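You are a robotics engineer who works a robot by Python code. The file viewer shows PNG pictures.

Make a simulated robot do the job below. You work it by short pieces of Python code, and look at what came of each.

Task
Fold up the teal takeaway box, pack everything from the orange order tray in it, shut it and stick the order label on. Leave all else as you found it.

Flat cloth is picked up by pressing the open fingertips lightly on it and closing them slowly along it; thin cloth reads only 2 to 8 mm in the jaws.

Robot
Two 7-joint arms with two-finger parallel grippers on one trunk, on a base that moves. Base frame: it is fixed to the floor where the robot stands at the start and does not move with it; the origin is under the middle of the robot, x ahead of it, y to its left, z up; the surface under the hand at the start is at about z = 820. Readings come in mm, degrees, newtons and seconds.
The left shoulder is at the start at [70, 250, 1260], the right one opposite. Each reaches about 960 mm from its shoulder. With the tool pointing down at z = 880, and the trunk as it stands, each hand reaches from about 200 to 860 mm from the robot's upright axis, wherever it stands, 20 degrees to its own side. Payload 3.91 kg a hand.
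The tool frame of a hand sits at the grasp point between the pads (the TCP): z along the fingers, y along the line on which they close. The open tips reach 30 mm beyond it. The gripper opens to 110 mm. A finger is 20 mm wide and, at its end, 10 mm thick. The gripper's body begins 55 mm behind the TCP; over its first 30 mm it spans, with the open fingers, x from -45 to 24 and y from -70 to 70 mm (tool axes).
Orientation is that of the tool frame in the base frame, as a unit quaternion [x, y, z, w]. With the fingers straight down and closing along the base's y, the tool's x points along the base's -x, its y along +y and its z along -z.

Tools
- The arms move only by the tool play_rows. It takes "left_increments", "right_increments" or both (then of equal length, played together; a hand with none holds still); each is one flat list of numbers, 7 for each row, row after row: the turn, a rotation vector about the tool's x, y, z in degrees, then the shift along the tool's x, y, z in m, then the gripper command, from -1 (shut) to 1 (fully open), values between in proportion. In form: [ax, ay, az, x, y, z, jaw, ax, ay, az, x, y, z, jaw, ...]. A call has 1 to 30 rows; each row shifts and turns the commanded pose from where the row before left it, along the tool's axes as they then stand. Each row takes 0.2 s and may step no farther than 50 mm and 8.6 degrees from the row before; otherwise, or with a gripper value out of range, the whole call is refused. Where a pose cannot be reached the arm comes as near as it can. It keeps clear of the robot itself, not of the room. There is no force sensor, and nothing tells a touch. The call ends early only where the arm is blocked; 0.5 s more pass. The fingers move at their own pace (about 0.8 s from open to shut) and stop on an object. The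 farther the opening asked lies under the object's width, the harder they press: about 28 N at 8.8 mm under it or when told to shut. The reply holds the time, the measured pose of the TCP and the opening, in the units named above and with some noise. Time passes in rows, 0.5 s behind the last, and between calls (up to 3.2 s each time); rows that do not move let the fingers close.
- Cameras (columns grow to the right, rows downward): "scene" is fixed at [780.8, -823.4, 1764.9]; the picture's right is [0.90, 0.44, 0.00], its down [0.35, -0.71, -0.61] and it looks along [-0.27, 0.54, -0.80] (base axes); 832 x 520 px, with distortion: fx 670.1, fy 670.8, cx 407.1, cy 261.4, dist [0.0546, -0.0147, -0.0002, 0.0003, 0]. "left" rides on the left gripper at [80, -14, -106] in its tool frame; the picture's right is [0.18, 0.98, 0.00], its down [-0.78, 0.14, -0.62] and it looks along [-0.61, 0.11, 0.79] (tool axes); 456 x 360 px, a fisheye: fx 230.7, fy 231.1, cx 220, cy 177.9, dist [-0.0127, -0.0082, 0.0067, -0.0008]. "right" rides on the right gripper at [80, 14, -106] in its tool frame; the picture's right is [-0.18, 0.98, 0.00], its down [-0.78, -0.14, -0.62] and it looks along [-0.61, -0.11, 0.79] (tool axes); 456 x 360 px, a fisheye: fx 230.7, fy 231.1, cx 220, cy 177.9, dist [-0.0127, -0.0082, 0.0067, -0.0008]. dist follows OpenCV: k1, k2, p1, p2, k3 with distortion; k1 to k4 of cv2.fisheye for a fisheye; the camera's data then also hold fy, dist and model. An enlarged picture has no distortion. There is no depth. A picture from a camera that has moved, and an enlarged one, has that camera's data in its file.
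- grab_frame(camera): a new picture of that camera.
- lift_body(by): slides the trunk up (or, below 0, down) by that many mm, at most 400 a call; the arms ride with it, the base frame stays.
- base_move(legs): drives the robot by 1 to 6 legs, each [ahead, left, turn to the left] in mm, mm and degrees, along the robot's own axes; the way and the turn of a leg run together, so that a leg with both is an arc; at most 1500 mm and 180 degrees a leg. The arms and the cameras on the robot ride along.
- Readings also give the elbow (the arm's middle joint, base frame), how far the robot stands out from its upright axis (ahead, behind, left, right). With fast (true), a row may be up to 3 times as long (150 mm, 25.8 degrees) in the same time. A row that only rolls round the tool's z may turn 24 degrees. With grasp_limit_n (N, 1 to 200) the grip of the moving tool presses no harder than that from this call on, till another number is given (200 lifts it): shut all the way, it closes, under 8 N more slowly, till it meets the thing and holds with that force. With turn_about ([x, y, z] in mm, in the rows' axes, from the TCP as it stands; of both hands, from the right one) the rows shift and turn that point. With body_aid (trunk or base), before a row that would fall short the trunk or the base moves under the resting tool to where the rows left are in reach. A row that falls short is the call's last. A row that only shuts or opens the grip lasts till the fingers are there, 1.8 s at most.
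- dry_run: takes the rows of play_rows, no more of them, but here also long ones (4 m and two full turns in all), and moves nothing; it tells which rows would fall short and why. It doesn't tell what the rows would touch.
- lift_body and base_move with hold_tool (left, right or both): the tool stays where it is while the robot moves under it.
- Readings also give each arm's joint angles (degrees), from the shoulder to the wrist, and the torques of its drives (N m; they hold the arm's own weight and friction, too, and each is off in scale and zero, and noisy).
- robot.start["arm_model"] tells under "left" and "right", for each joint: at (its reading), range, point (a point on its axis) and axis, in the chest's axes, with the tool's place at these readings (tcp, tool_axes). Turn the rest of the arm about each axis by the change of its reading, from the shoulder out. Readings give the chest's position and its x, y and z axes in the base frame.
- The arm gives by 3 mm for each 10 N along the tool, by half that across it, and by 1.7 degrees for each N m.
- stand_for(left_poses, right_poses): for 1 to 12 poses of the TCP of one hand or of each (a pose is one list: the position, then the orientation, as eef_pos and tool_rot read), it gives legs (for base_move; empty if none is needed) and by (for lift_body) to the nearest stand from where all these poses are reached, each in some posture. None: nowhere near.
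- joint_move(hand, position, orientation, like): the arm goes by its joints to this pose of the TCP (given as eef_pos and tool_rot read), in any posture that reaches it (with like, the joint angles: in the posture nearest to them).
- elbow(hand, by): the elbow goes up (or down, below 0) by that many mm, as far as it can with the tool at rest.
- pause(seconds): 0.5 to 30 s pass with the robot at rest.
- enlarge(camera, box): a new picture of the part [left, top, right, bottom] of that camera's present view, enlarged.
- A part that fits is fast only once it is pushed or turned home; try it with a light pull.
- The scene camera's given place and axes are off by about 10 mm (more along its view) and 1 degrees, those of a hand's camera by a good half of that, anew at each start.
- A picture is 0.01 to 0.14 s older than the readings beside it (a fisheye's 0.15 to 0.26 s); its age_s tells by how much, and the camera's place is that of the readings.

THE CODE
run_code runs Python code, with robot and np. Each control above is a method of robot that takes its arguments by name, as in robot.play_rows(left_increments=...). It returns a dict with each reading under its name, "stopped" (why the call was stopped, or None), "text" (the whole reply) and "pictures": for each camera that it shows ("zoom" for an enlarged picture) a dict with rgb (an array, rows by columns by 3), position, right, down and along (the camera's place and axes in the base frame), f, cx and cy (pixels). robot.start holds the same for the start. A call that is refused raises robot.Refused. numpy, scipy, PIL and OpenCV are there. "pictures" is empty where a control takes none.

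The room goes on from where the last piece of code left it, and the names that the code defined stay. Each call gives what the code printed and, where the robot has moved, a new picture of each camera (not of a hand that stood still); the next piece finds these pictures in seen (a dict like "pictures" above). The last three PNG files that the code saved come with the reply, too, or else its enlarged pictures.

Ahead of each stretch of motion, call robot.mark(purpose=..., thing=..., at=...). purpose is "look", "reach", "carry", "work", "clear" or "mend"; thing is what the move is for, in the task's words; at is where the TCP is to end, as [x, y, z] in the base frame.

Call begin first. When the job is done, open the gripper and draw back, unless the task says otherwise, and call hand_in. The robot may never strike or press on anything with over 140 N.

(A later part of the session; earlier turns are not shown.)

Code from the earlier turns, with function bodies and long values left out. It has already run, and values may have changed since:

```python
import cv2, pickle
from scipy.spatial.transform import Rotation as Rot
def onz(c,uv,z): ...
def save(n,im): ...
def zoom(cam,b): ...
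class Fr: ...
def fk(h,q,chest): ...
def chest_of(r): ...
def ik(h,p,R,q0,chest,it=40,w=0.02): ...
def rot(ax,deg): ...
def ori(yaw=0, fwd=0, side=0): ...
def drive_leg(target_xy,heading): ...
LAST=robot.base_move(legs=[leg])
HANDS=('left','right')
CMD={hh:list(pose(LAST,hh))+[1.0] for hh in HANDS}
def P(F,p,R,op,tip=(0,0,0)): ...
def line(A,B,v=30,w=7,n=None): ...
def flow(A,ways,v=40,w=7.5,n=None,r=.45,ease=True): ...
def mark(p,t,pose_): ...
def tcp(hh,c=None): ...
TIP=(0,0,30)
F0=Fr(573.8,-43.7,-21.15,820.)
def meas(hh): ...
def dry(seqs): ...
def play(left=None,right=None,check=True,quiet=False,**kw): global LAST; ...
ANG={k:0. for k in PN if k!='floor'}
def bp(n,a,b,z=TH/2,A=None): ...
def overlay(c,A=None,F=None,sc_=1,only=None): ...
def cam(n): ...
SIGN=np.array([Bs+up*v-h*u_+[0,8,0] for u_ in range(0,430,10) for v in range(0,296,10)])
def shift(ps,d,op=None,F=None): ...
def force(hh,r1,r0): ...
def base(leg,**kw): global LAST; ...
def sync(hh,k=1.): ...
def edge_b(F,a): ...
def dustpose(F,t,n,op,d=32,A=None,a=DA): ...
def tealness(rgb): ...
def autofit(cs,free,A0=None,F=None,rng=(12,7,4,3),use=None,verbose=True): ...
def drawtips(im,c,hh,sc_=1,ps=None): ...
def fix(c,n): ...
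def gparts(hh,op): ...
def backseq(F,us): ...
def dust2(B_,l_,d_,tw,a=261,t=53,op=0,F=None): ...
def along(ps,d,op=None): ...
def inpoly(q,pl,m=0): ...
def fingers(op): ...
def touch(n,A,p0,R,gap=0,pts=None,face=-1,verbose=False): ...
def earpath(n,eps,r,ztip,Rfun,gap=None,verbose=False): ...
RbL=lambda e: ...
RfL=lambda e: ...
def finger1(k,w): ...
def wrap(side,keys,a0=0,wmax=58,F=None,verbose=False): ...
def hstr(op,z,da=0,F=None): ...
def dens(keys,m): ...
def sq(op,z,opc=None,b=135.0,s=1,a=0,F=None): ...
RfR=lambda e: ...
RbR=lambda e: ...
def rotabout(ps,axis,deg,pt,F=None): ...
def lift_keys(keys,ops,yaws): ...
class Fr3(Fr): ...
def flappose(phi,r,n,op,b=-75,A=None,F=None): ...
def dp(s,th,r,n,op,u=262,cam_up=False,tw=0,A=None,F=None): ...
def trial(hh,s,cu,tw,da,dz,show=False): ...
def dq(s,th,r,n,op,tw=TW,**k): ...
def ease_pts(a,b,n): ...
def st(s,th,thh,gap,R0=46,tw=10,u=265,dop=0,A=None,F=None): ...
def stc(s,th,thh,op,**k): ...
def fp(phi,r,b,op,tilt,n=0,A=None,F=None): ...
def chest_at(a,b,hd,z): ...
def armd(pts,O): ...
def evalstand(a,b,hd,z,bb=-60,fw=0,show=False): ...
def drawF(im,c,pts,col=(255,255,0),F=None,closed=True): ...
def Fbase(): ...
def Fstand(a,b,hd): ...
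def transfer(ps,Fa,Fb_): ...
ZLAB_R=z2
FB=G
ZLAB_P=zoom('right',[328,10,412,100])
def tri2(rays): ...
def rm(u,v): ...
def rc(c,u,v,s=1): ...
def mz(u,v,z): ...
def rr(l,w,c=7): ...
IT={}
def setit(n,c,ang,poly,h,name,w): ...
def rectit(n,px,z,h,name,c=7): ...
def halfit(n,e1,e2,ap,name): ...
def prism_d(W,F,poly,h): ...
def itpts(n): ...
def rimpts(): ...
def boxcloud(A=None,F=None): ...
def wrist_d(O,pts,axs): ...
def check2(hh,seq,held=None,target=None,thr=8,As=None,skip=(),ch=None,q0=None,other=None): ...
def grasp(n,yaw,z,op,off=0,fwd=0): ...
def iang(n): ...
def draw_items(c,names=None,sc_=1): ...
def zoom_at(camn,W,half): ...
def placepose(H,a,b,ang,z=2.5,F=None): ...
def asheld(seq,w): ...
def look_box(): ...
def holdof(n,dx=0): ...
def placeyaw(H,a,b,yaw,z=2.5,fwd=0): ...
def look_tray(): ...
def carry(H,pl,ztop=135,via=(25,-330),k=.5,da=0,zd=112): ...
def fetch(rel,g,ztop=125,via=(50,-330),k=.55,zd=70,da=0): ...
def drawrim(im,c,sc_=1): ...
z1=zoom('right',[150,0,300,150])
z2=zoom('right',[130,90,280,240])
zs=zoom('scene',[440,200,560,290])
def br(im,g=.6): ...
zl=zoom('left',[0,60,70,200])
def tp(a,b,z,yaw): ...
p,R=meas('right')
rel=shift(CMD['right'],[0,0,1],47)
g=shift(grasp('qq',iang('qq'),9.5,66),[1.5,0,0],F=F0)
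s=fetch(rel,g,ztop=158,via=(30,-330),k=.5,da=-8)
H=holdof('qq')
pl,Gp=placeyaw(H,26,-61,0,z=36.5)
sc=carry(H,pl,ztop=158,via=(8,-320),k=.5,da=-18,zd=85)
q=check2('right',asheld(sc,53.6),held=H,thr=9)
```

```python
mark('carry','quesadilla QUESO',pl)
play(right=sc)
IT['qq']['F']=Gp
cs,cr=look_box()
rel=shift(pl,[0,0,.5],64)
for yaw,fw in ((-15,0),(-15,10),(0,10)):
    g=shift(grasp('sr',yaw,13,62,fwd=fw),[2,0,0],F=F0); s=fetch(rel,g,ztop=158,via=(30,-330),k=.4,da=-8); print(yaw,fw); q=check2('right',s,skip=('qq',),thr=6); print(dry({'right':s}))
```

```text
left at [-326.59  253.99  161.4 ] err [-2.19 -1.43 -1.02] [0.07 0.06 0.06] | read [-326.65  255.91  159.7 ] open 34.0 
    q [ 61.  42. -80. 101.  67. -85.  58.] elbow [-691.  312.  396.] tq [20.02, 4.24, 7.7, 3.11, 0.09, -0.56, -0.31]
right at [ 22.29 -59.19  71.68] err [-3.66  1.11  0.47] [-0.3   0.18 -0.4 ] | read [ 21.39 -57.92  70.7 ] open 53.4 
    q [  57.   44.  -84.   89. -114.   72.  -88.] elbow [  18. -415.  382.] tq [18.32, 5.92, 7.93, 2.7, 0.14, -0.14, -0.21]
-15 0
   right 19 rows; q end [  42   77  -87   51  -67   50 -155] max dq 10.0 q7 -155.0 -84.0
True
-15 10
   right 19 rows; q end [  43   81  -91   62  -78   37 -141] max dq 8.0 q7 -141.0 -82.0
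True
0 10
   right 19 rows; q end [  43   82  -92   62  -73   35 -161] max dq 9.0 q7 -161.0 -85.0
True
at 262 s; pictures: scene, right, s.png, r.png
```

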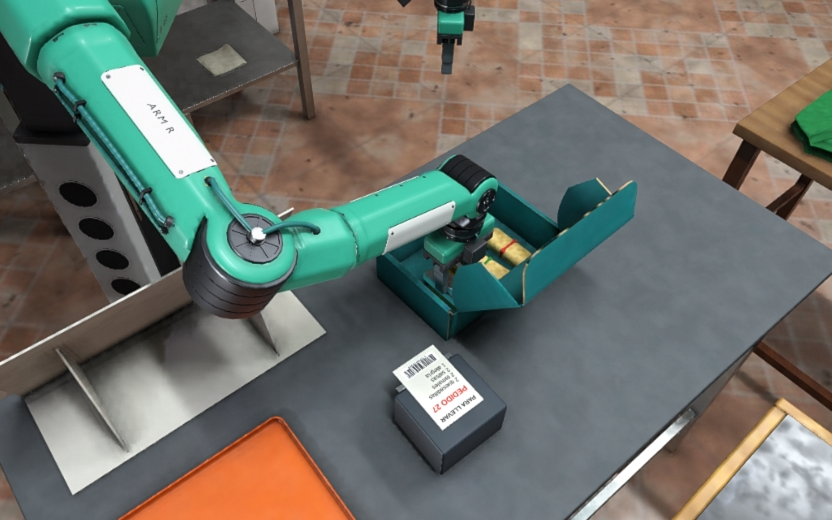

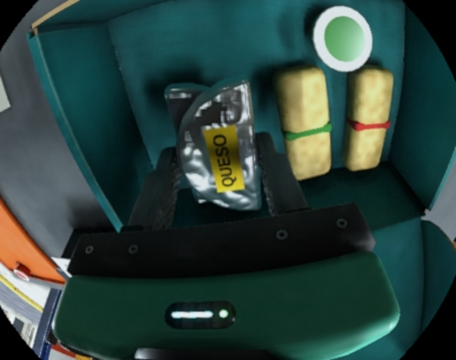

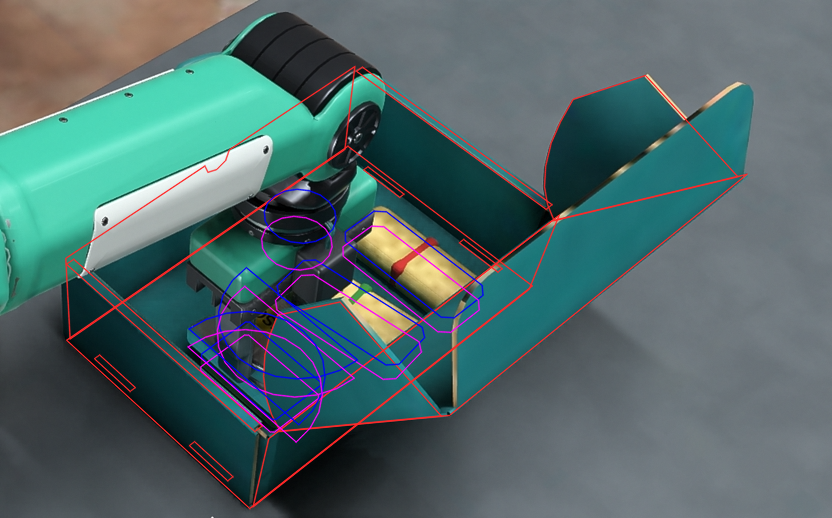

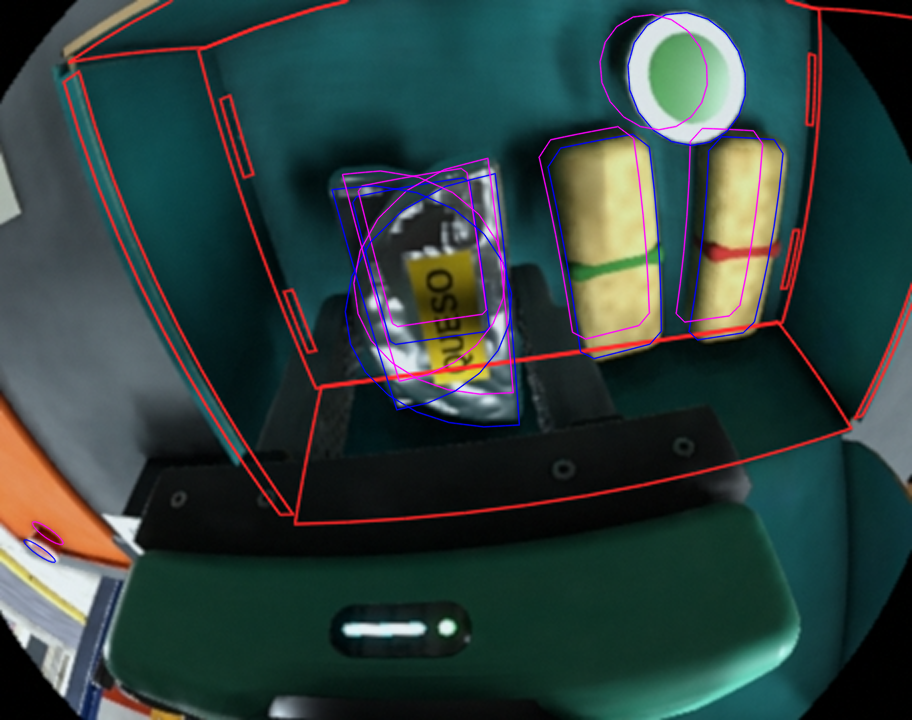

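```python
IT['qq']['F']=Fr(*FB.w([24,-59,0])[:2],FB.ang,854.); IT['qh']['h']=17; IT['qq']['h']=17
set_=shift(CMD['right'],[0,0,-1.5]); rel=shift(set_,[0,0,0],64)
IT['sr']['F']=Fr(*F0.w([272,-653.5,0])[:2],F0.ang,823.)
g=shift(grasp('sr',-15,13,62),[2,0,0],F=F0); s=fetch(rel,g,ztop=158,via=(30,-330),k=.4,da=-8)
mark('clear','quesadilla QUESO',rel); play(right=[set_,rel],quiet=True)
mark('reach','red salsa cup',g); play(right=s+[shift(g,[0,0,0],0)])
cs,cr=look_tray()
z=zoom_at('right',IT['sr']['F'].w([0,0,28]),55); save('z.png',draw_items(z,['sr'],1.5))
```

```text
left at [-326.81  253.73  162.48] err [-2.41 -1.69  0.06] [0.05 0.01 0.09] | read [-325.7   255.97  161.5 ] open 34.0 
    q [ 61.  42. -80. 100.  67. -85.  57.] elbow [-690.  315.  395.] tq [20.55, 4.79, 7.86, 3.65, 0.05, -0.67, -0.38]
right at [ 265.65 -591.41   42.89] err [-2.39 -0.34 -0.11] [ 0.12  0.31 -0.06] | read [ 266.35 -590.2    43.7 ] open 48.0 
    q [  44.   78.  -89.   53.  -67.   50. -154.] elbow [ -22. -627.  467.] tq [9.31, 21.02, 5.53, -3.53, 0.29, -0.08, -0.16]
at 268 s; pictures: scene, right, r.png, s.png, z.png
```

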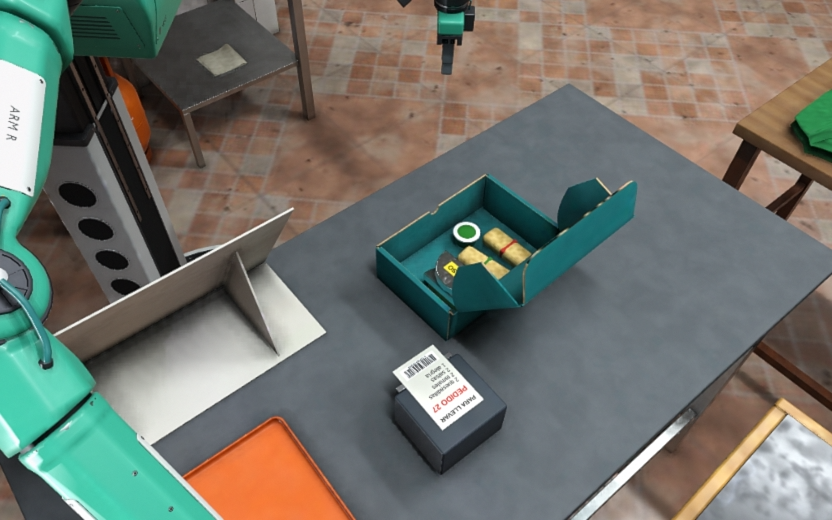

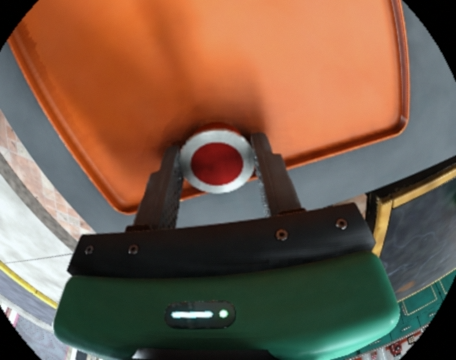

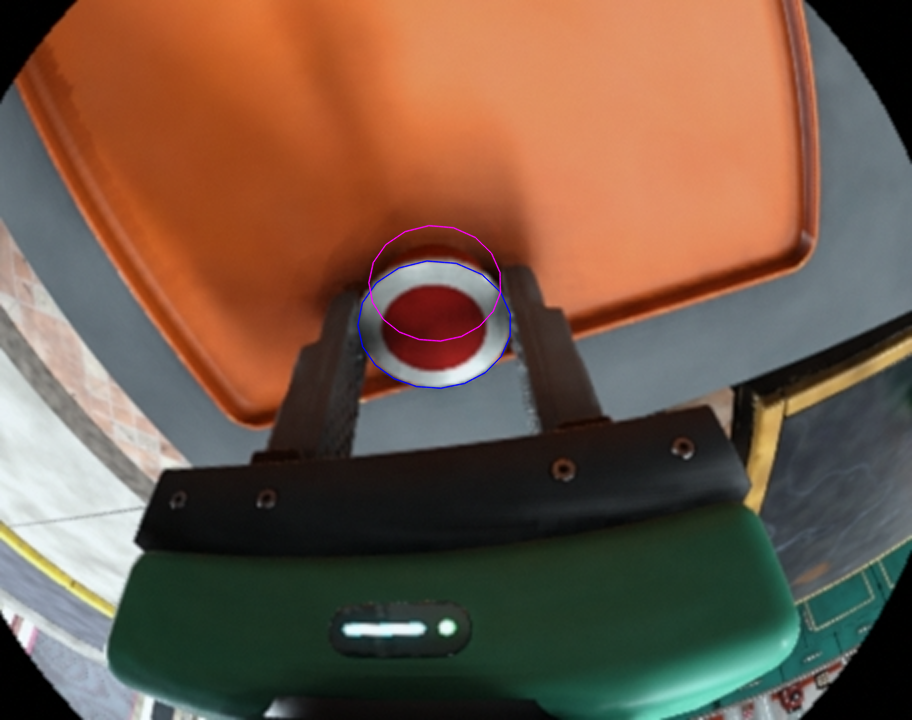

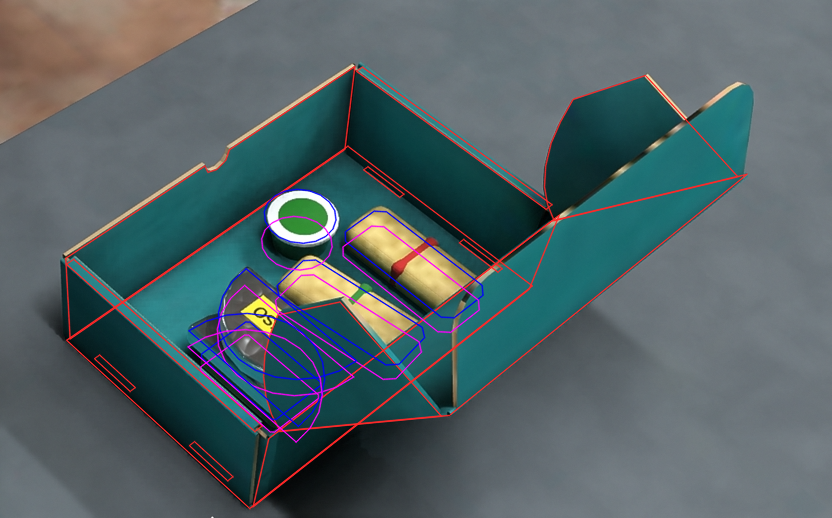

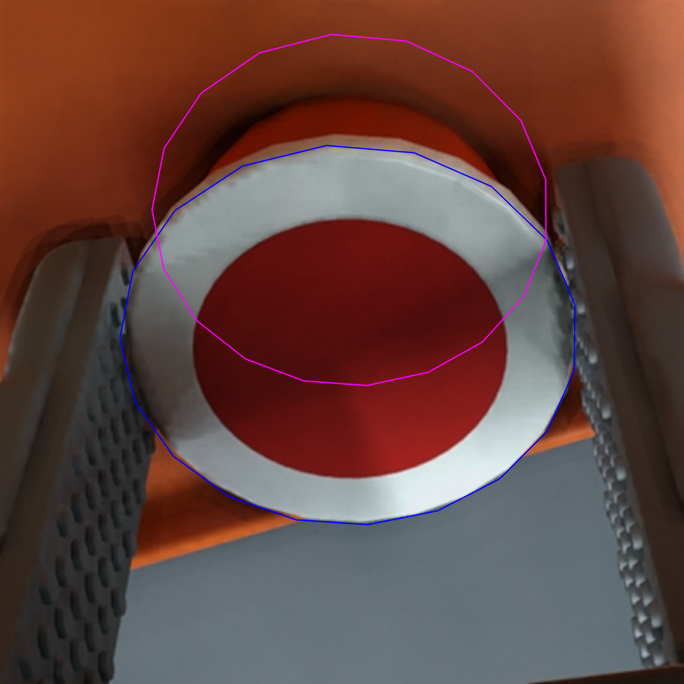

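```python
EB=np.array([-2,0,1.])
H=holdof('sr'); print(H[1]); pl,Gp=placeyaw(H,-49.5,-60,0,z=2.5)
sc=carry(H,pl,ztop=160,via=(30,-330),k=.5,da=0,zd=112); q=check2('right',asheld(sc,48),held=H,thr=9)
check2('right',[shift(pl,[0,0,0],58)],skip=('sr',),q0=q,thr=9)
print([tuple(np.round(FB.l(p[0])).astype(int).tolist()) for p in sc[-8:]])
_,_,pts,axs=fk('right',q,chest_of(LAST)); print(armd(pts,SIGN),F0.l(pts[3]))
```

```text
[-0.12  0.   40.3 ]
   right ('held', 'rim') [(0, 5.6)]
   right ('held', 'qq') [(18, 3.2), (19, 3.2), (20, 5.5)]
   right ('held', 'qh') [(19, 5.3), (20, 5.3)]
   right 21 rows; q end [  53   41  -86   94 -120   72  -78] max dq 9.0 q7 -154.0 -76.0
   right 1 rows; q end [  54   41  -87   94 -120   72  -78] max dq 0 q7 -78.0 -78.0
[(1, -205, 178), (-13, -167, 172), (-25, -128, 165), (-38, -89, 157), (-47, -63, 128), (-48, -60, 87), (-48, -60, 56), (-48, -60, 42)]
49.98979560672777 [  14.81 -464.8   356.49]
at 268 s; pictures: none, as the robot has not moved
```

```python
pl,Gp=placeyaw(H,-51,-67,0,z=2.5)
sc=carry(H,pl,ztop=160,via=(30,-330),k=.5,da=-2,zd=116); q=check2('right',asheld(sc,48),held=H,thr=9)
check2('right',[shift(pl,[0,0,0],58)],skip=('sr',),q0=q,thr=9)
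mark('carry','red salsa cup',pl)
play(right=sc)
IT['sr']['F']=Gp
cs,cr=look_box()
```

```text
right ('held', 'rim') [(0, 6.2)]
   right ('held', 'qq') [(17, 7.8), (18, 7.3), (19, 8.4)]
   right ('held', 'qh') [(18, 5.2), (19, 4.9)]
   right 20 rows; q end [  53   42  -86   95 -120   72  -78] max dq 9.0 q7 -154.0 -75.0
   right 1 rows; q end [  53   42  -87   95 -120   72  -78] max dq 0 q7 -78.0 -78.0
left at [-325.42  254.89  162.52] err [-1.02 -0.53  0.1 ] [ 0.24 -0.06  0.07] | read [-326.26  255.21  161.3 ] open 34.0 
    q [ 61.  42. -80. 101.  67. -85.  58.] elbow [-694.  317.  389.] tq [20.03, 4.04, 7.95, 3.4, 0.01, -0.69, -0.38]
right at [-52.69 -67.79  40.91] err [-3.57 -0.79 -0.89] [-0.28  0.31 -0.07] | read [-54.41 -65.63  41.  ] open 47.5 
    q [  54.   43.  -87.   97. -120.   72.  -76.] elbow [  10. -413.  358.] tq [17.8, 5.33, 8.25, 5.09, 0.2, -0.24, -0.15]
at 273 s; pictures: scene, right, s.png, r.png
```

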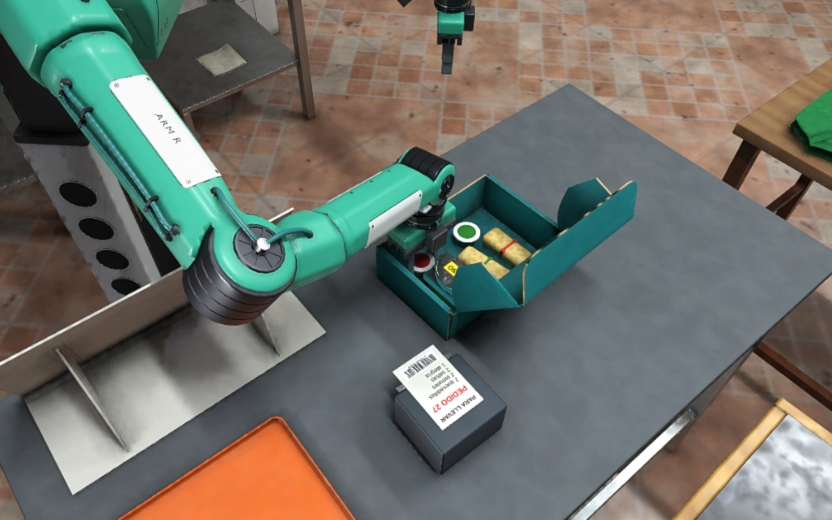

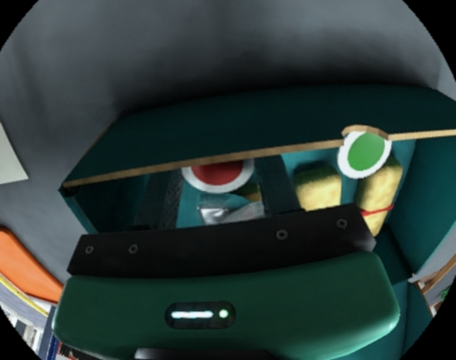

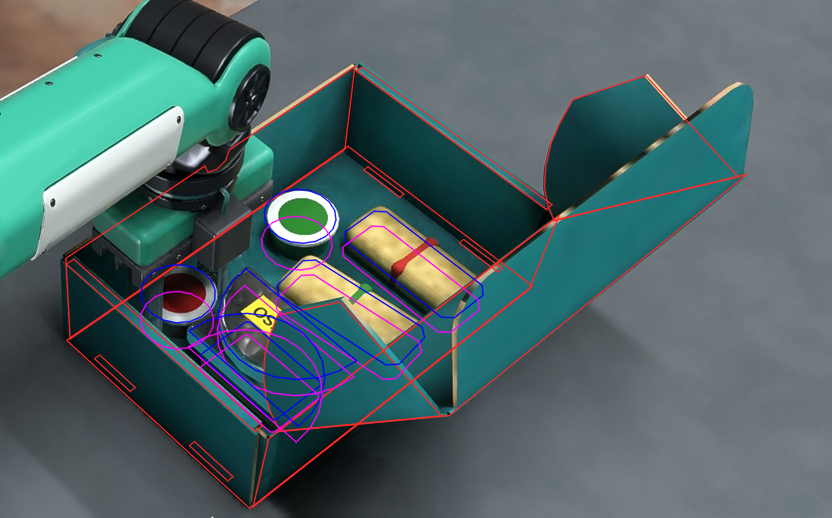

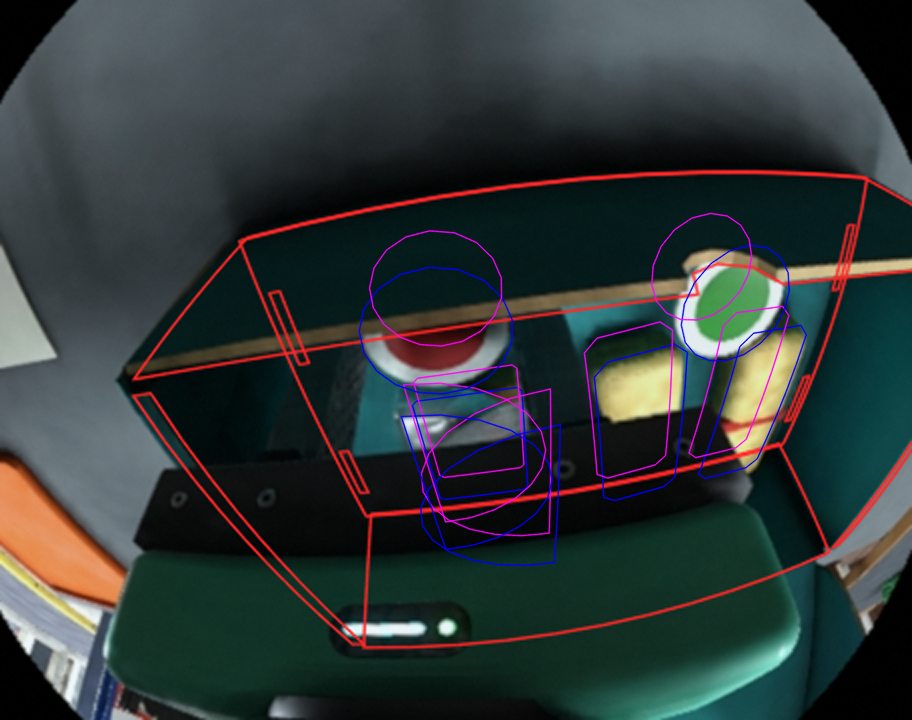

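```python
IT['sr']['F']=Fr(*FB.w([-51,-67,0])[:2],FB.ang,822.5)
ZLAB_S=zoom('scene',[370,335,530,485])
def white_quad(c,seed):
    im=c['rgb'].astype(int); m=((im.min(2)>150)).astype(np.uint8); m=cv2.morphologyEx(m,cv2.MORPH_OPEN,np.ones((3,3)))
    cn,_=cv2.findContours(m,cv2.RETR_EXTERNAL,cv2.CHAIN_APPROX_NONE); k=max([x for x in cn if cv2.pointPolygonTest(x,seed,False)>0],key=cv2.contourArea)
    return cv2.approxPolyDP(k,6,True)[:,0]
save('z.png',ZLAB_S['rgb'])
print(white_quad(ZLAB_S,(350,180)).tolist()); print(white_quad(ZLAB_R,(190,265)).tolist()); print(white_quad(ZLAB_P,(150,345)).tolist())
```

```text
[[353, 35], [216, 129], [392, 327], [531, 221]]
[[182, 186], [86, 286], [188, 341], [287, 255]]
[[203, 272], [120, 307], [118, 333], [105, 339], [117, 343], [109, 416], [175, 393]]
at 273 s; pictures: z.png
```

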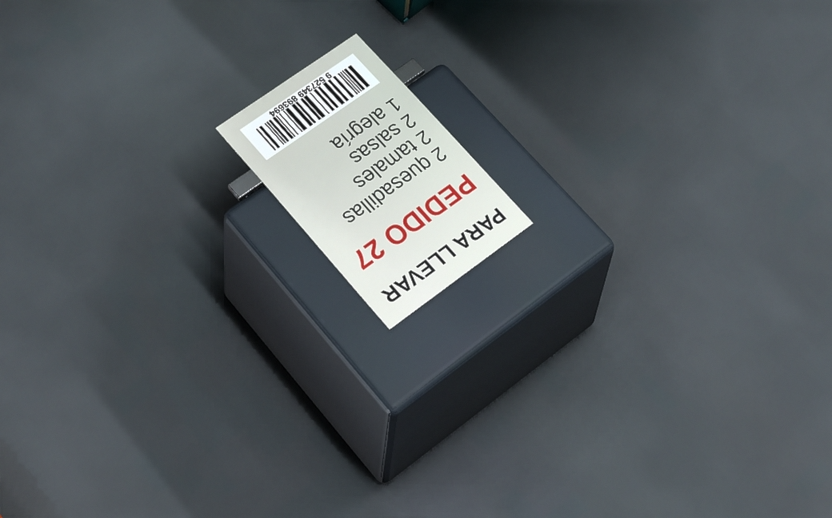

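```python
LC=[]
for n,s_,r_,p_ in [('near left',(356,34),(182,185.5),(204,271)),('near right',(216,128),(85,286),(120,306)),('far right',(390,328),(188,342),(109,417)),('far left',(532,223),(288,255),(175.5,393))]:
    x,e=tri2([rc(ZLAB_S,*s_),rc(ZLAB_R,*r_),rc(ZLAB_P,*p_)]); LC.append(F0.l(x)); print(n,F0.l(x),round(e,1))
LC=np.array(LC); print(np.linalg.norm(LC-np.roll(LC,1,0),axis=1))
for n,s_,r_,p_ in [('bar left',(418,63),(227,186),(209,299)),('bar right',(231,187),(97,310),(105,341))]:
    x,e=tri2([rc(ZLAB_S,*s_),rc(ZLAB_R,*r_),rc(ZLAB_P,*p_)]); print(n,F0.l(x),round(e,1))
for n,uv in dict(fl=(445,66),fr=(225,213),br=(390,415),bl=(612,244)).items(): print(n,F0.l(onz(ZLAB_S,uv,820+72)))
zl=zoom('left',[0,100,60,200]); 
zr=zoom('right',[0,190,90,300]); save('z.png',np.hstack([zl['rgb'],zr['rgb']]))
```

```text
near left [ 115.51 -249.21   73.86] 1.8
near right [ 109.25 -325.27   74.29] 2.8
far right [ 222.79 -333.74   75.31] 2.4
far left [ 228.44 -257.97   74.45] 2.0
[113.27  76.32 113.87  75.99]
bar left [ 143.28 -239.38   73.9 ] 2.5
bar right [ 134.33 -338.14   73.09] 2.7
fl [ 152.34 -230.05   72.  ]
fr [ 141.06 -346.19   72.  ]
br [ 247.89 -356.38   72.  ]
bl [ 256.63 -238.96   72.  ]
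at 273 s; pictures: z.png
```

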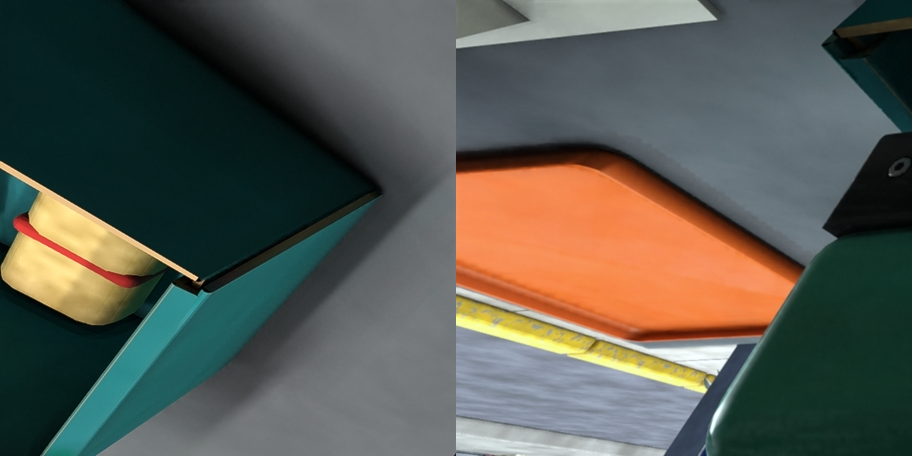

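```python
FL=Fr(*F0.w([112.4,-287.2,0])[:2],F0.ang-4.4,820.); ZL=74.5
def v2(d): return np.array([np.cos(np.radians(d)),np.sin(np.radians(d))])
def hinge2(A=None): h=bp('lid',167.5,0,A=A); return h[[0,2]]
def cp(lam,phi,fwd,op=64,r=48,b=0,yaw=-90,back=0,F=None,A=None,info=False):
    "near finger's tip on the front flap's outer face"
    c=hinge2(A)+169.5*v2(lam); e=v2(lam+phi); m=v2(lam+phi-90); y=v2(fwd)
    mid=c+r*e+(1.25+5*abs(m@y)+back)*m; ctr=mid+(5+op/2)*y
    if info:
        no=v2(lam-90); f0=ctr+op/2*y; f1=f0+10*y; h=hinge2(A)
        return dict(gap=min((f0-h)@no,(f1-h)@no)-1.25,s=(f0-h)@v2(lam),tip=c+74*e,near=mid)
    return P(F or FB,[ctr[0],b,ctr[1]],ori(yaw,fwd),op,tip=TIP)
def Aof(lam,phi): return {'lid':lam-ANG['B'],'flap':phi}
KEY=[(51,51,12),(62,55,10),(75,57,8),(90,59,6),(105,63,4),(120,70,3),(132,82,4),(141,94,9),(148,103,15),(154,104,21),(159,102,25)]
for l_,p_,f_ in KEY: print(l_,p_,f_,{k:np.round(v,1).tolist() for k,v in cp(l_,p_,f_,info=True).items()})
holdL=lambda z=0,op=60,tilt=28,a=10: P(FB,[a,134+3*np.cos(np.radians(tilt)),83.5+z-3*np.sin(np.radians(tilt))],ori(-90,0,-tilt),op,tip=TIP)
def labpose(F,x,z,pitch,op,yaw=0,cam_left=True): return P(F,[x,0,z],rot('z',yaw)@ori(-90 if cam_left else 90,90-pitch),op,tip=TIP)
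FLT=Fr(*FB.w([2-56.7,-17,0])[:2],FB.ang,820.)
def runik(hh,seq,q,ch):
    Q=[];E=[];Dm=[]
    for ps in seq:
        q,ep,er,pts=ik(hh,ps[0],ps[1],q,ch,it=20,w=0.004); Q.append(q); E.append(ep+5*er); Dm.append(armd(pts,SIGN))
    Q=np.array(Q); return Q,'err %.0f q4 %.0f..%.0f |q6| %.0f..%.0f q5 %.0f..%.0f q7 %.0f..%.0f sign %.0f'%(max(E),Q[:,3].min(),Q[:,3].max(),np.abs(Q[:,5]).min(),np.abs(Q[:,5]).max(),Q[:,4].min(),Q[:,4].max(),Q[:,6].min(),Q[:,6].max(),min(Dm))
for st_ in [(-560,-130,0,541),(-560,-130,15,541),(-560,-200,10,541),(-560,-60,10,541)]:
    ch=chest_at(*st_); print(st_)
    sR=[cp(*k) for k in KEY]+[P(FB,[-55,0,83],ori(-90,10),45,tip=TIP),P(FB,[40,-17,83],ori(-90,0),45,tip=TIP)]
    Q,t=runik('right',line(CMD['right'],sR[0],v=60,w=15)+sR,np.array(LAST['right_joint angles']),ch); print('  R',runik('right',sR,Q[-len(sR)],ch)[1])
    Q,t=runik('left',line(P(FB,[0,130,130],ori(),34,tip=TIP),holdL(),v=60,w=15),np.array(LAST['left_joint angles']),ch); print('  L hold',t)
    for cl_ in (True,False):
        a_=labpose(FL,18,ZL,20,20,0,cl_); b_=labpose(FLT,18,97,12,0,0,cl_)
        Q2,t=runik('left',line(shift(holdL(),[0,0,60]),shift(a_,[-60,0,60]),v=60,w=12)+[a_]+line(shift(a_,[-30,0,60]),b_,v=60),Q[-1],ch); print('  L label',cl_,t)
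```

```text
51 51 12 {'gap': 8.8, 's': 258.2, 'tip': [183.8, 286.1], 'near': [195.3, 262.0]}
62 55 10 {'gap': 17.3, 's': 244.5, 'tip': [138.5, 297.6], 'near': [155.7, 277.2]}
75 57 8 {'gap': 24.9, 's': 227.1, 'tip': [86.9, 300.7], 'near': [108.3, 285.0]}
90 59 6 {'gap': 28.4, 's': 205.1, 'tip': [29.1, 289.6], 'near': [53.6, 279.9]}
105 63 4 {'gap': 24.9, 's': 180.5, 'tip': [-23.7, 261.1], 'near': [2.3, 258.3]}
120 70 3 {'gap': 15.8, 's': 156.3, 'tip': [-65.1, 216.0], 'near': [-39.8, 222.3]}
132 82 4 {'gap': 6.1, 's': 137.4, 'tip': [-82.2, 166.6], 'near': [-62.8, 184.3]}
141 94 9 {'gap': 1.8, 's': 124.8, 'tip': [-81.6, 128.1], 'near': [-70.7, 152.2]}
148 103 15 {'gap': 1.2, 's': 116.9, 'tip': [-75.3, 101.9], 'near': [-71.9, 128.2]}
154 104 21 {'gap': 1.3, 's': 116.1, 'tip': [-75.2, 83.9], 'near': [-75.1, 110.5]}
159 102 25 {'gap': 0.3, 's': 116.9, 'tip': [-77.3, 69.7], 'near': [-78.5, 96.2]}
(-560, -130, 0, 541)
  R err 0 q4 23..97 |q6| 76..93 q5 -139..-107 q7 -53..8 sign 59
  L hold err 0 q4 87..98 |q6| 58..79 q5 67..91 q7 -59..42 sign 368
  L label True err 0 q4 57..104 |q6| 54..86 q5 -41..76 q7 -41..16 sign -10
  L label False err 10 q4 57..103 |q6| 23..57 q5 -70..95 q7 -47..160 sign -8
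(-560, -130, 15, 541)
  R err 0 q4 57..109 |q6| 76..95 q5 -142..-107 q7 -36..16 sign 58
  L hold err 0 q4 73..84 |q6| 65..81 q5 67..90 q7 -66..34 sign 368
  L label True err 78 q4 38..95 |q6| 51..75 q5 -41..78 q7 -50..12 sign -10
  L label False err 133 q4 40..95 |q6| 24..65 q5 -62..93 q7 -53..171 sign 6
(-560, -200, 10, 541)
  R err 0 q4 33..96 |q6| 77..94 q5 -138..-108 q7 -43..15 sign 56
  L hold err 0 q4 76..89 |q6| 64..79 q5 69..94 q7 -71..30 sign 368
  L label True err 0 q4 58..102 |q6| 54..71 q5 -45..82 q7 -55..12 sign -10
  L label False err 22 q4 59..102 |q6| 21..65 q5 -64..99 q7 -58..153 sign -7
(-560, -60, 10, 541)
  R err 0 q4 59..112 |q6| 76..94 q5 -144..-106 q7 -40..10 sign 57
  L hold err 0 q4 79..87 |q6| 62..82 q5 65..87 q7 -56..42 sign 368
  L label True err 213 q4 28..91 |q6| 51..82 q5 -40..74 q7 -39..14 sign 6
  L label False err 256 q4 31..91 |q6| 24..61 q5 -65..89 q7 -43..171 sign 28
at 273 s; pictures: none, as the robot has not moved
```

```python
SQ=Fstand(-560,-165,8)
rel=shift(CMD['right'],[1,0,1],58)
hi=P(F0,[-10,-10,305],ori(-53,5),64,tip=TIP)
s=flow(rel,[shift(rel,[0,0,130]),hi],v=44,w=8)
for p in s: p[2]=rel[2] if FB.l(p[0])[2]<130 else hi[2]
q=check2('right',s,skip=('sr',),thr=8)
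for t_ in (.25,.5,.75,1.):
    Fm=Fstand(-565+5*t_,-340+175*t_,45-37*t_); ch=chest_at(-565+5*t_,-340+175*t_,45-37*t_,541)
    check2('right',[transfer(hi,Fbase(),Fm)],ch=ch,q0=q,thr=15); check2('left',[transfer(CMD['left'],Fbase(),Fm)],ch=ch,thr=15)
print(F0.l(transfer(hi,Fbase(),SQ)[0]),F0.l(transfer(CMD['left'],Fbase(),SQ)[0]))
mark('clear','red salsa cup',hi); play(right=[rel]+s)
cs,cr=look_box(); save('r.png',cv2.resize(zoom_at('right',FB.w([0,0,30]),85)['rgb'],None,fx=2,fy=2,interpolation=cv2.INTER_CUBIC))
```

```text
right 12 rows; q end [  81   34  -79   95 -102   97  -23] max dq 7.0 q7 -77.0 -23.0
   right 1 rows; q end [  81   34  -80   94 -102   97  -23] max dq 0 q7 -23.0 -23.0
   left 1 rows; q end [ 61  41 -80  99  68 -85  57] max dq 0 q7 57.0 57.0
   right 1 rows; q end [  81   34  -80   94 -102   97  -23] max dq 0 q7 -23.0 -23.0
   left 1 rows; q end [ 61  41 -80  99  68 -85  57] max dq 0 q7 57.0 57.0
   right 1 rows; q end [  81   34  -80   94 -102   97  -23] max dq 0 q7 -23.0 -23.0
   left 1 rows; q end [ 61  41 -80  99  68 -85  57] max dq 0 q7 57.0 57.0
   right 1 rows; q end [  81   34  -80   94 -102   97  -23] max dq 0 q7 -23.0 -23.0
   left 1 rows; q end [ 61  41 -80  99  68 -85  57] max dq 0 q7 57.0 57.0
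[  78.74 -234.93  334.89] [-35.24 110.59 162.42]
left at [-325.42  254.95  162.42] err [-1.02 -0.46 -0.01] [ 0.25 -0.05  0.08] | read [-326.21  255.34  161.2 ] open 34.0 
    q [ 61.  42. -80. 101.  67. -85.  58.] elbow [-692.  317.  394.] tq [20.06, 4.73, 7.72, 3.75, 0.04, -0.57, -0.36]
right at [-24.31  49.01 336.58] err [-0.13 -0.89  1.7 ] [0.   0.02 0.12] | read [-26.25  50.99 336.7 ] open 63.6 
    q [  76.   33.  -73.   96. -106.  102.  -23.] elbow [  33. -311.  464.] tq [22.92, 1.89, 9.44, 2.44, 0.02, -0.28, -0.17]
at 276 s; pictures: scene, right, s.png, r.png
```

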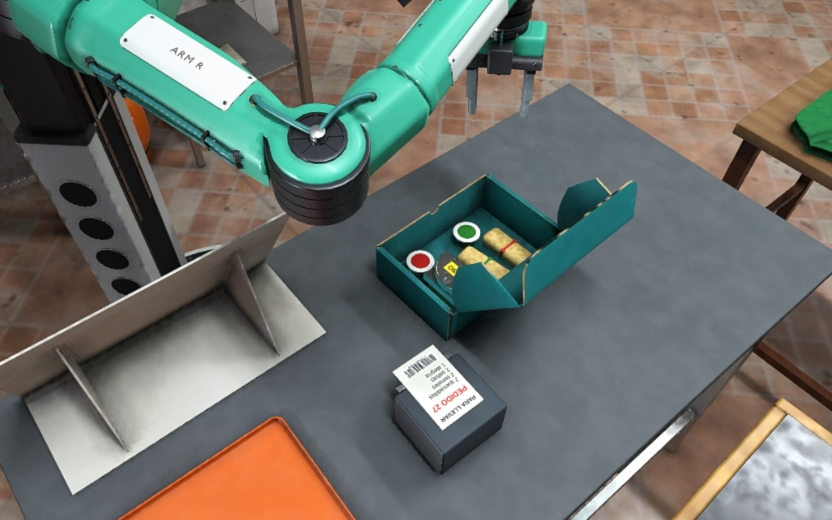

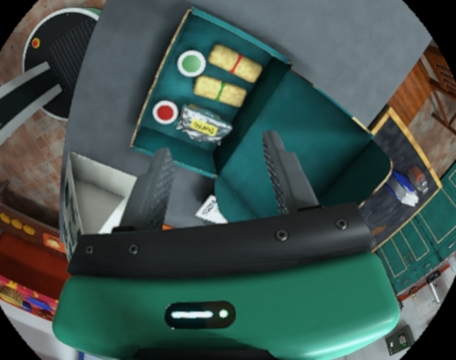

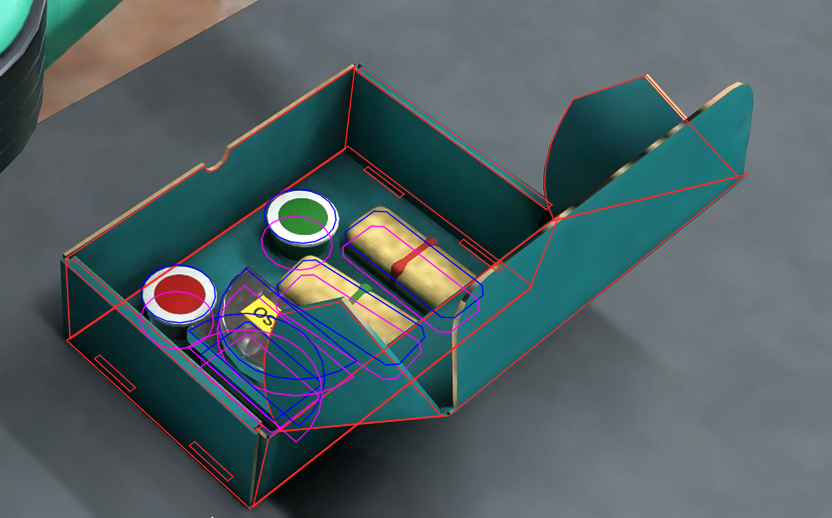

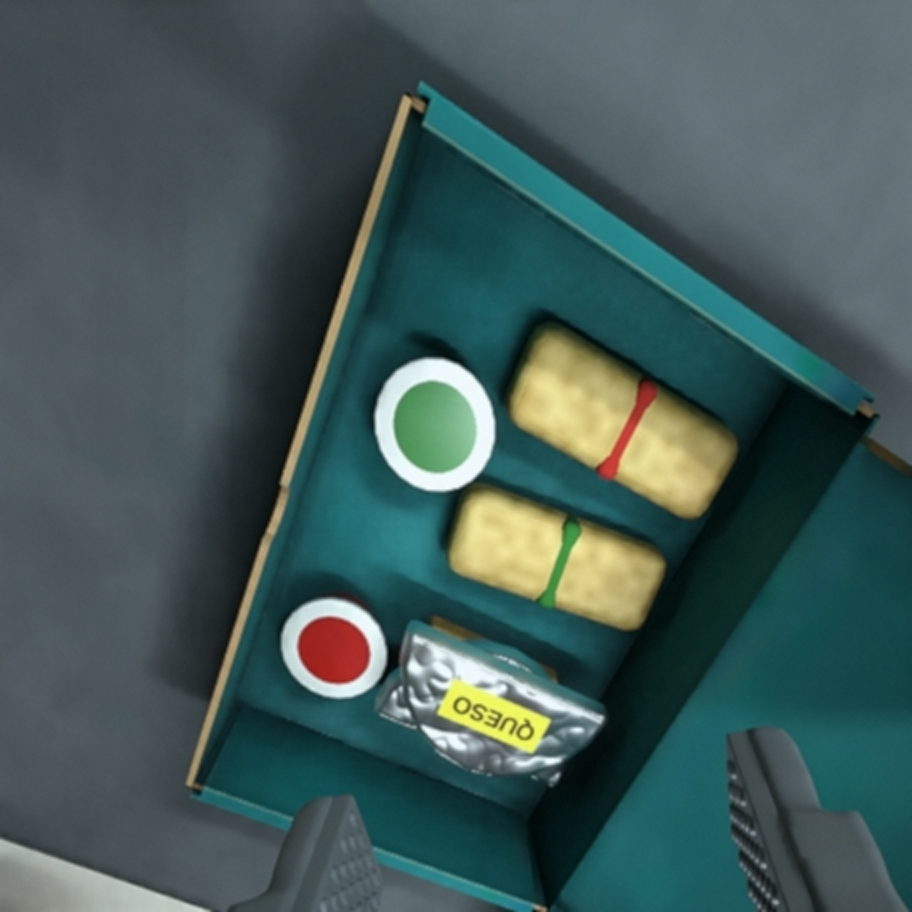

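```python
ZBOX1=zoom('right',[125,0,300,180]); CRB1=cam('right')
leg=drive_leg(SQ.o[:2],SQ.ang); print(leg)
mark('reach','lid of the teal takeaway box',transfer(CMD['right'],Fbase(),SQ))
base(leg)
for hh in HANDS: 
    p,R=meas(hh); print(hh,F0.l(p),F0.l(CMD[hh][0]))
cs=zoom('scene',[360,150,660,345]); cl=cam('left'); cr=cam('right')
A,G=autofit([cs,cl,cr,CRB1],['x','y','t','lid','flap','B','F'],use=['F','B','lid','flap','dL','oR','oL','sL','sR'])
print(F0.l(G.o),G.ang)
save('s.png',overlay(cs,A,G)); save('lr.png',np.hstack([overlay(cl,A,G,2),overlay(cr,A,G,2)]))
```

```text
[83.10611721150336, 154.3481608320716, -36.849999999999994]
None [-6.6, 9.7, -12.5] [-1.2, 8.4, 1362.2] [-797.0, 143.0]
left [-40.75 122.03 161.2 ] [-38.94 122.01 162.42]
right [  78.31 -223.81  336.01] [  78.94 -222.19  334.89]
{'x': -1.4, 'y': 1.3, 't': -0.2, 'lid': -35.5, 'flap': 51.5, 'B': 85.7, 'F': 89.3} n 578 med 0.72
[  9.78 -58.82   0.  ] -21.854430617452437
at 278 s; pictures: scene, right, left, s.png, lr.png
```

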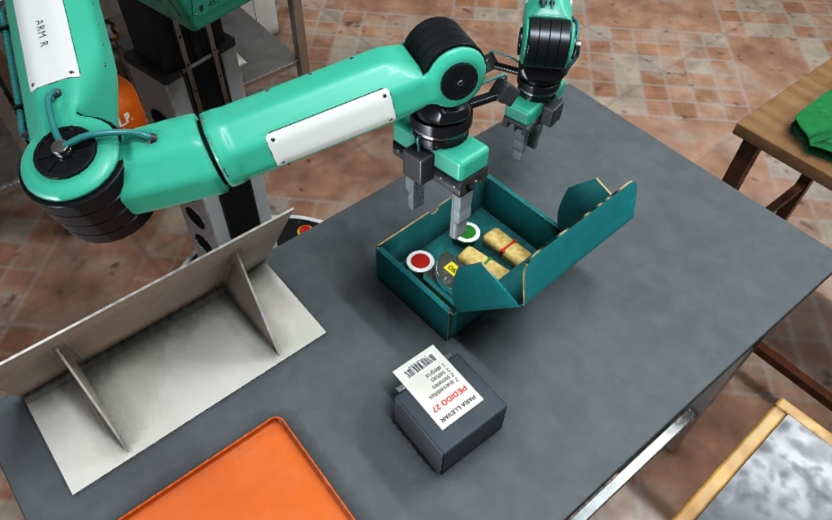

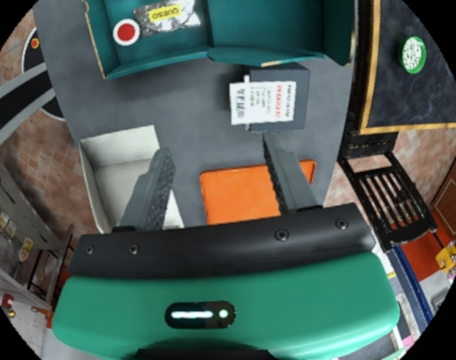

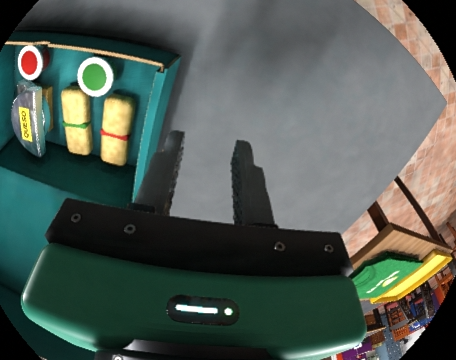

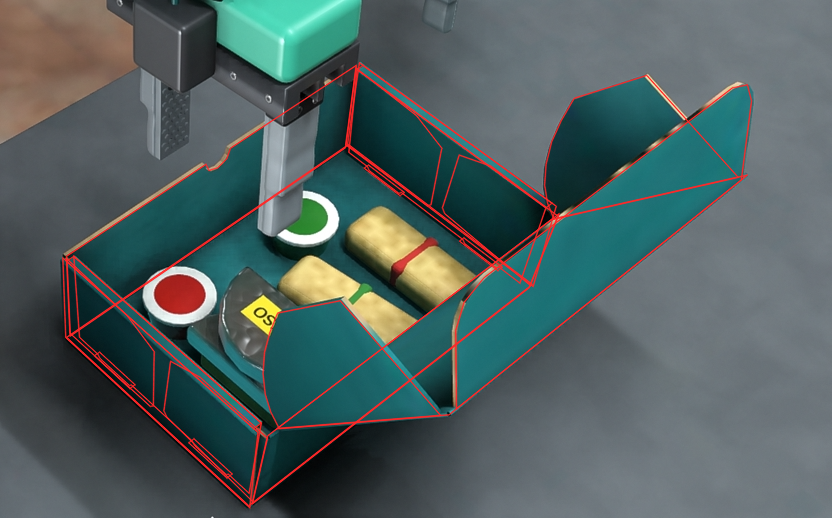

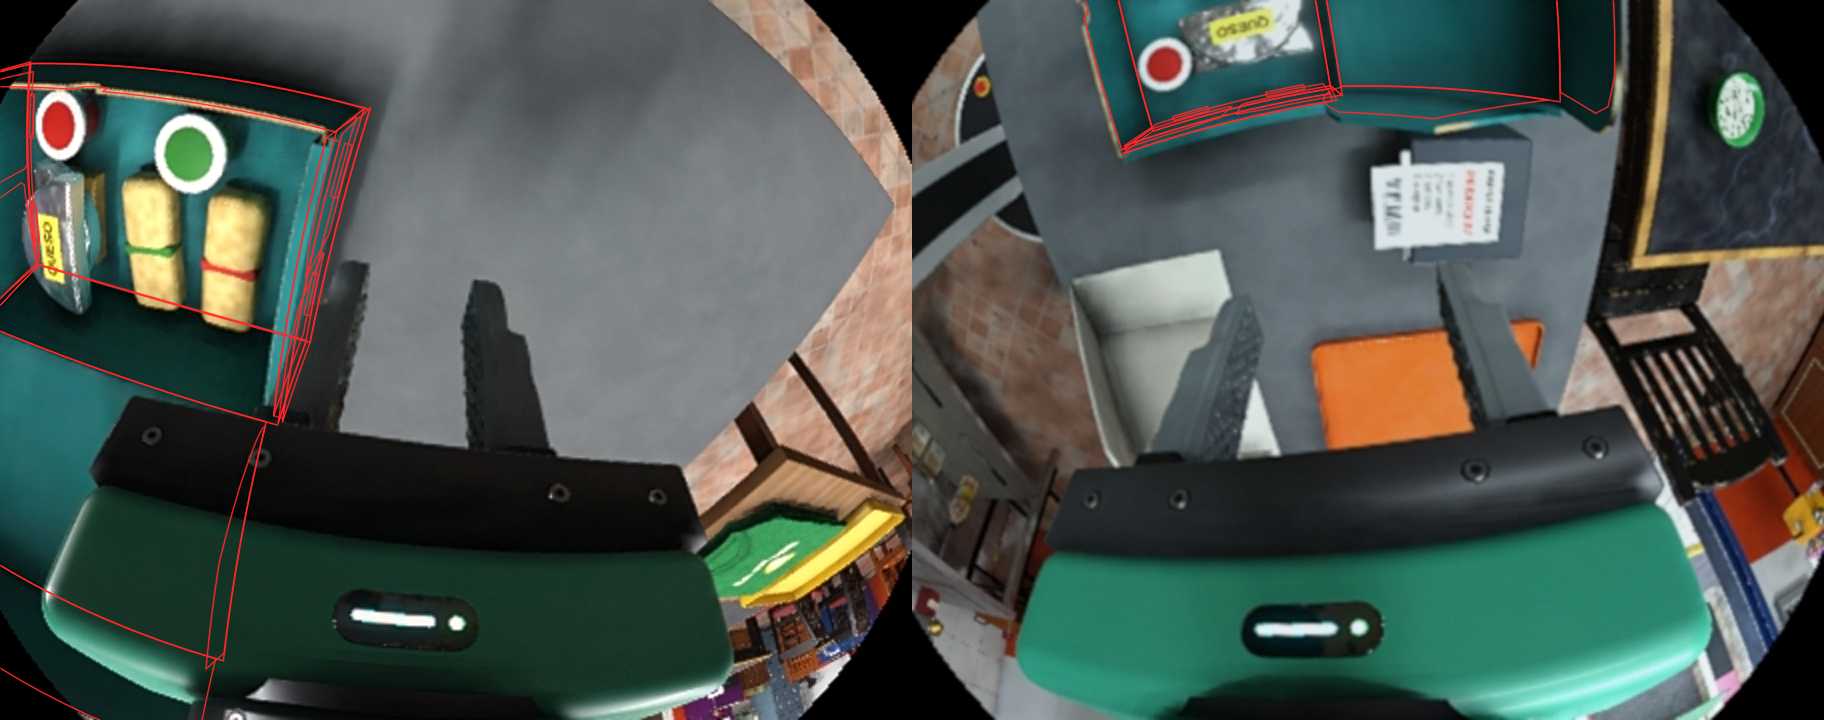

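```python
cl=cam('left'); cr=cam('right')
for hh in HANDS: 
    p,R=tcp(hh); print(hh,F0.l(p),F0.l(CMD[hh][0]),np.degrees(Rot.from_matrix(CMD[hh][1].T@R).as_rotvec()))
save('lr.png',np.hstack([overlay(cl,sc_=2),overlay(cr,sc_=2)]))
ZLAB_Q=zoom('right',[222,55,322,140]); im=ZLAB_Q['rgb'].copy(); drawF(im,ZLAB_Q,LC,(255,0,0)); save('z.png',im)
r_=robot.dry_run(right_increments=[0,0,0,0,0,0,float(CMD['right'][2])]); print(r_['text'])
```

```text
left [-39.97 120.63 162.  ] [-38.94 122.01 162.42] [0.13 0.06 0.08]
right [  78.73 -224.92  336.12] [  78.94 -222.19  334.89] [ 0.03 -0.06  0.  ]
every row is in reach
at 278 s; pictures: scene, lr.png, z.png
```

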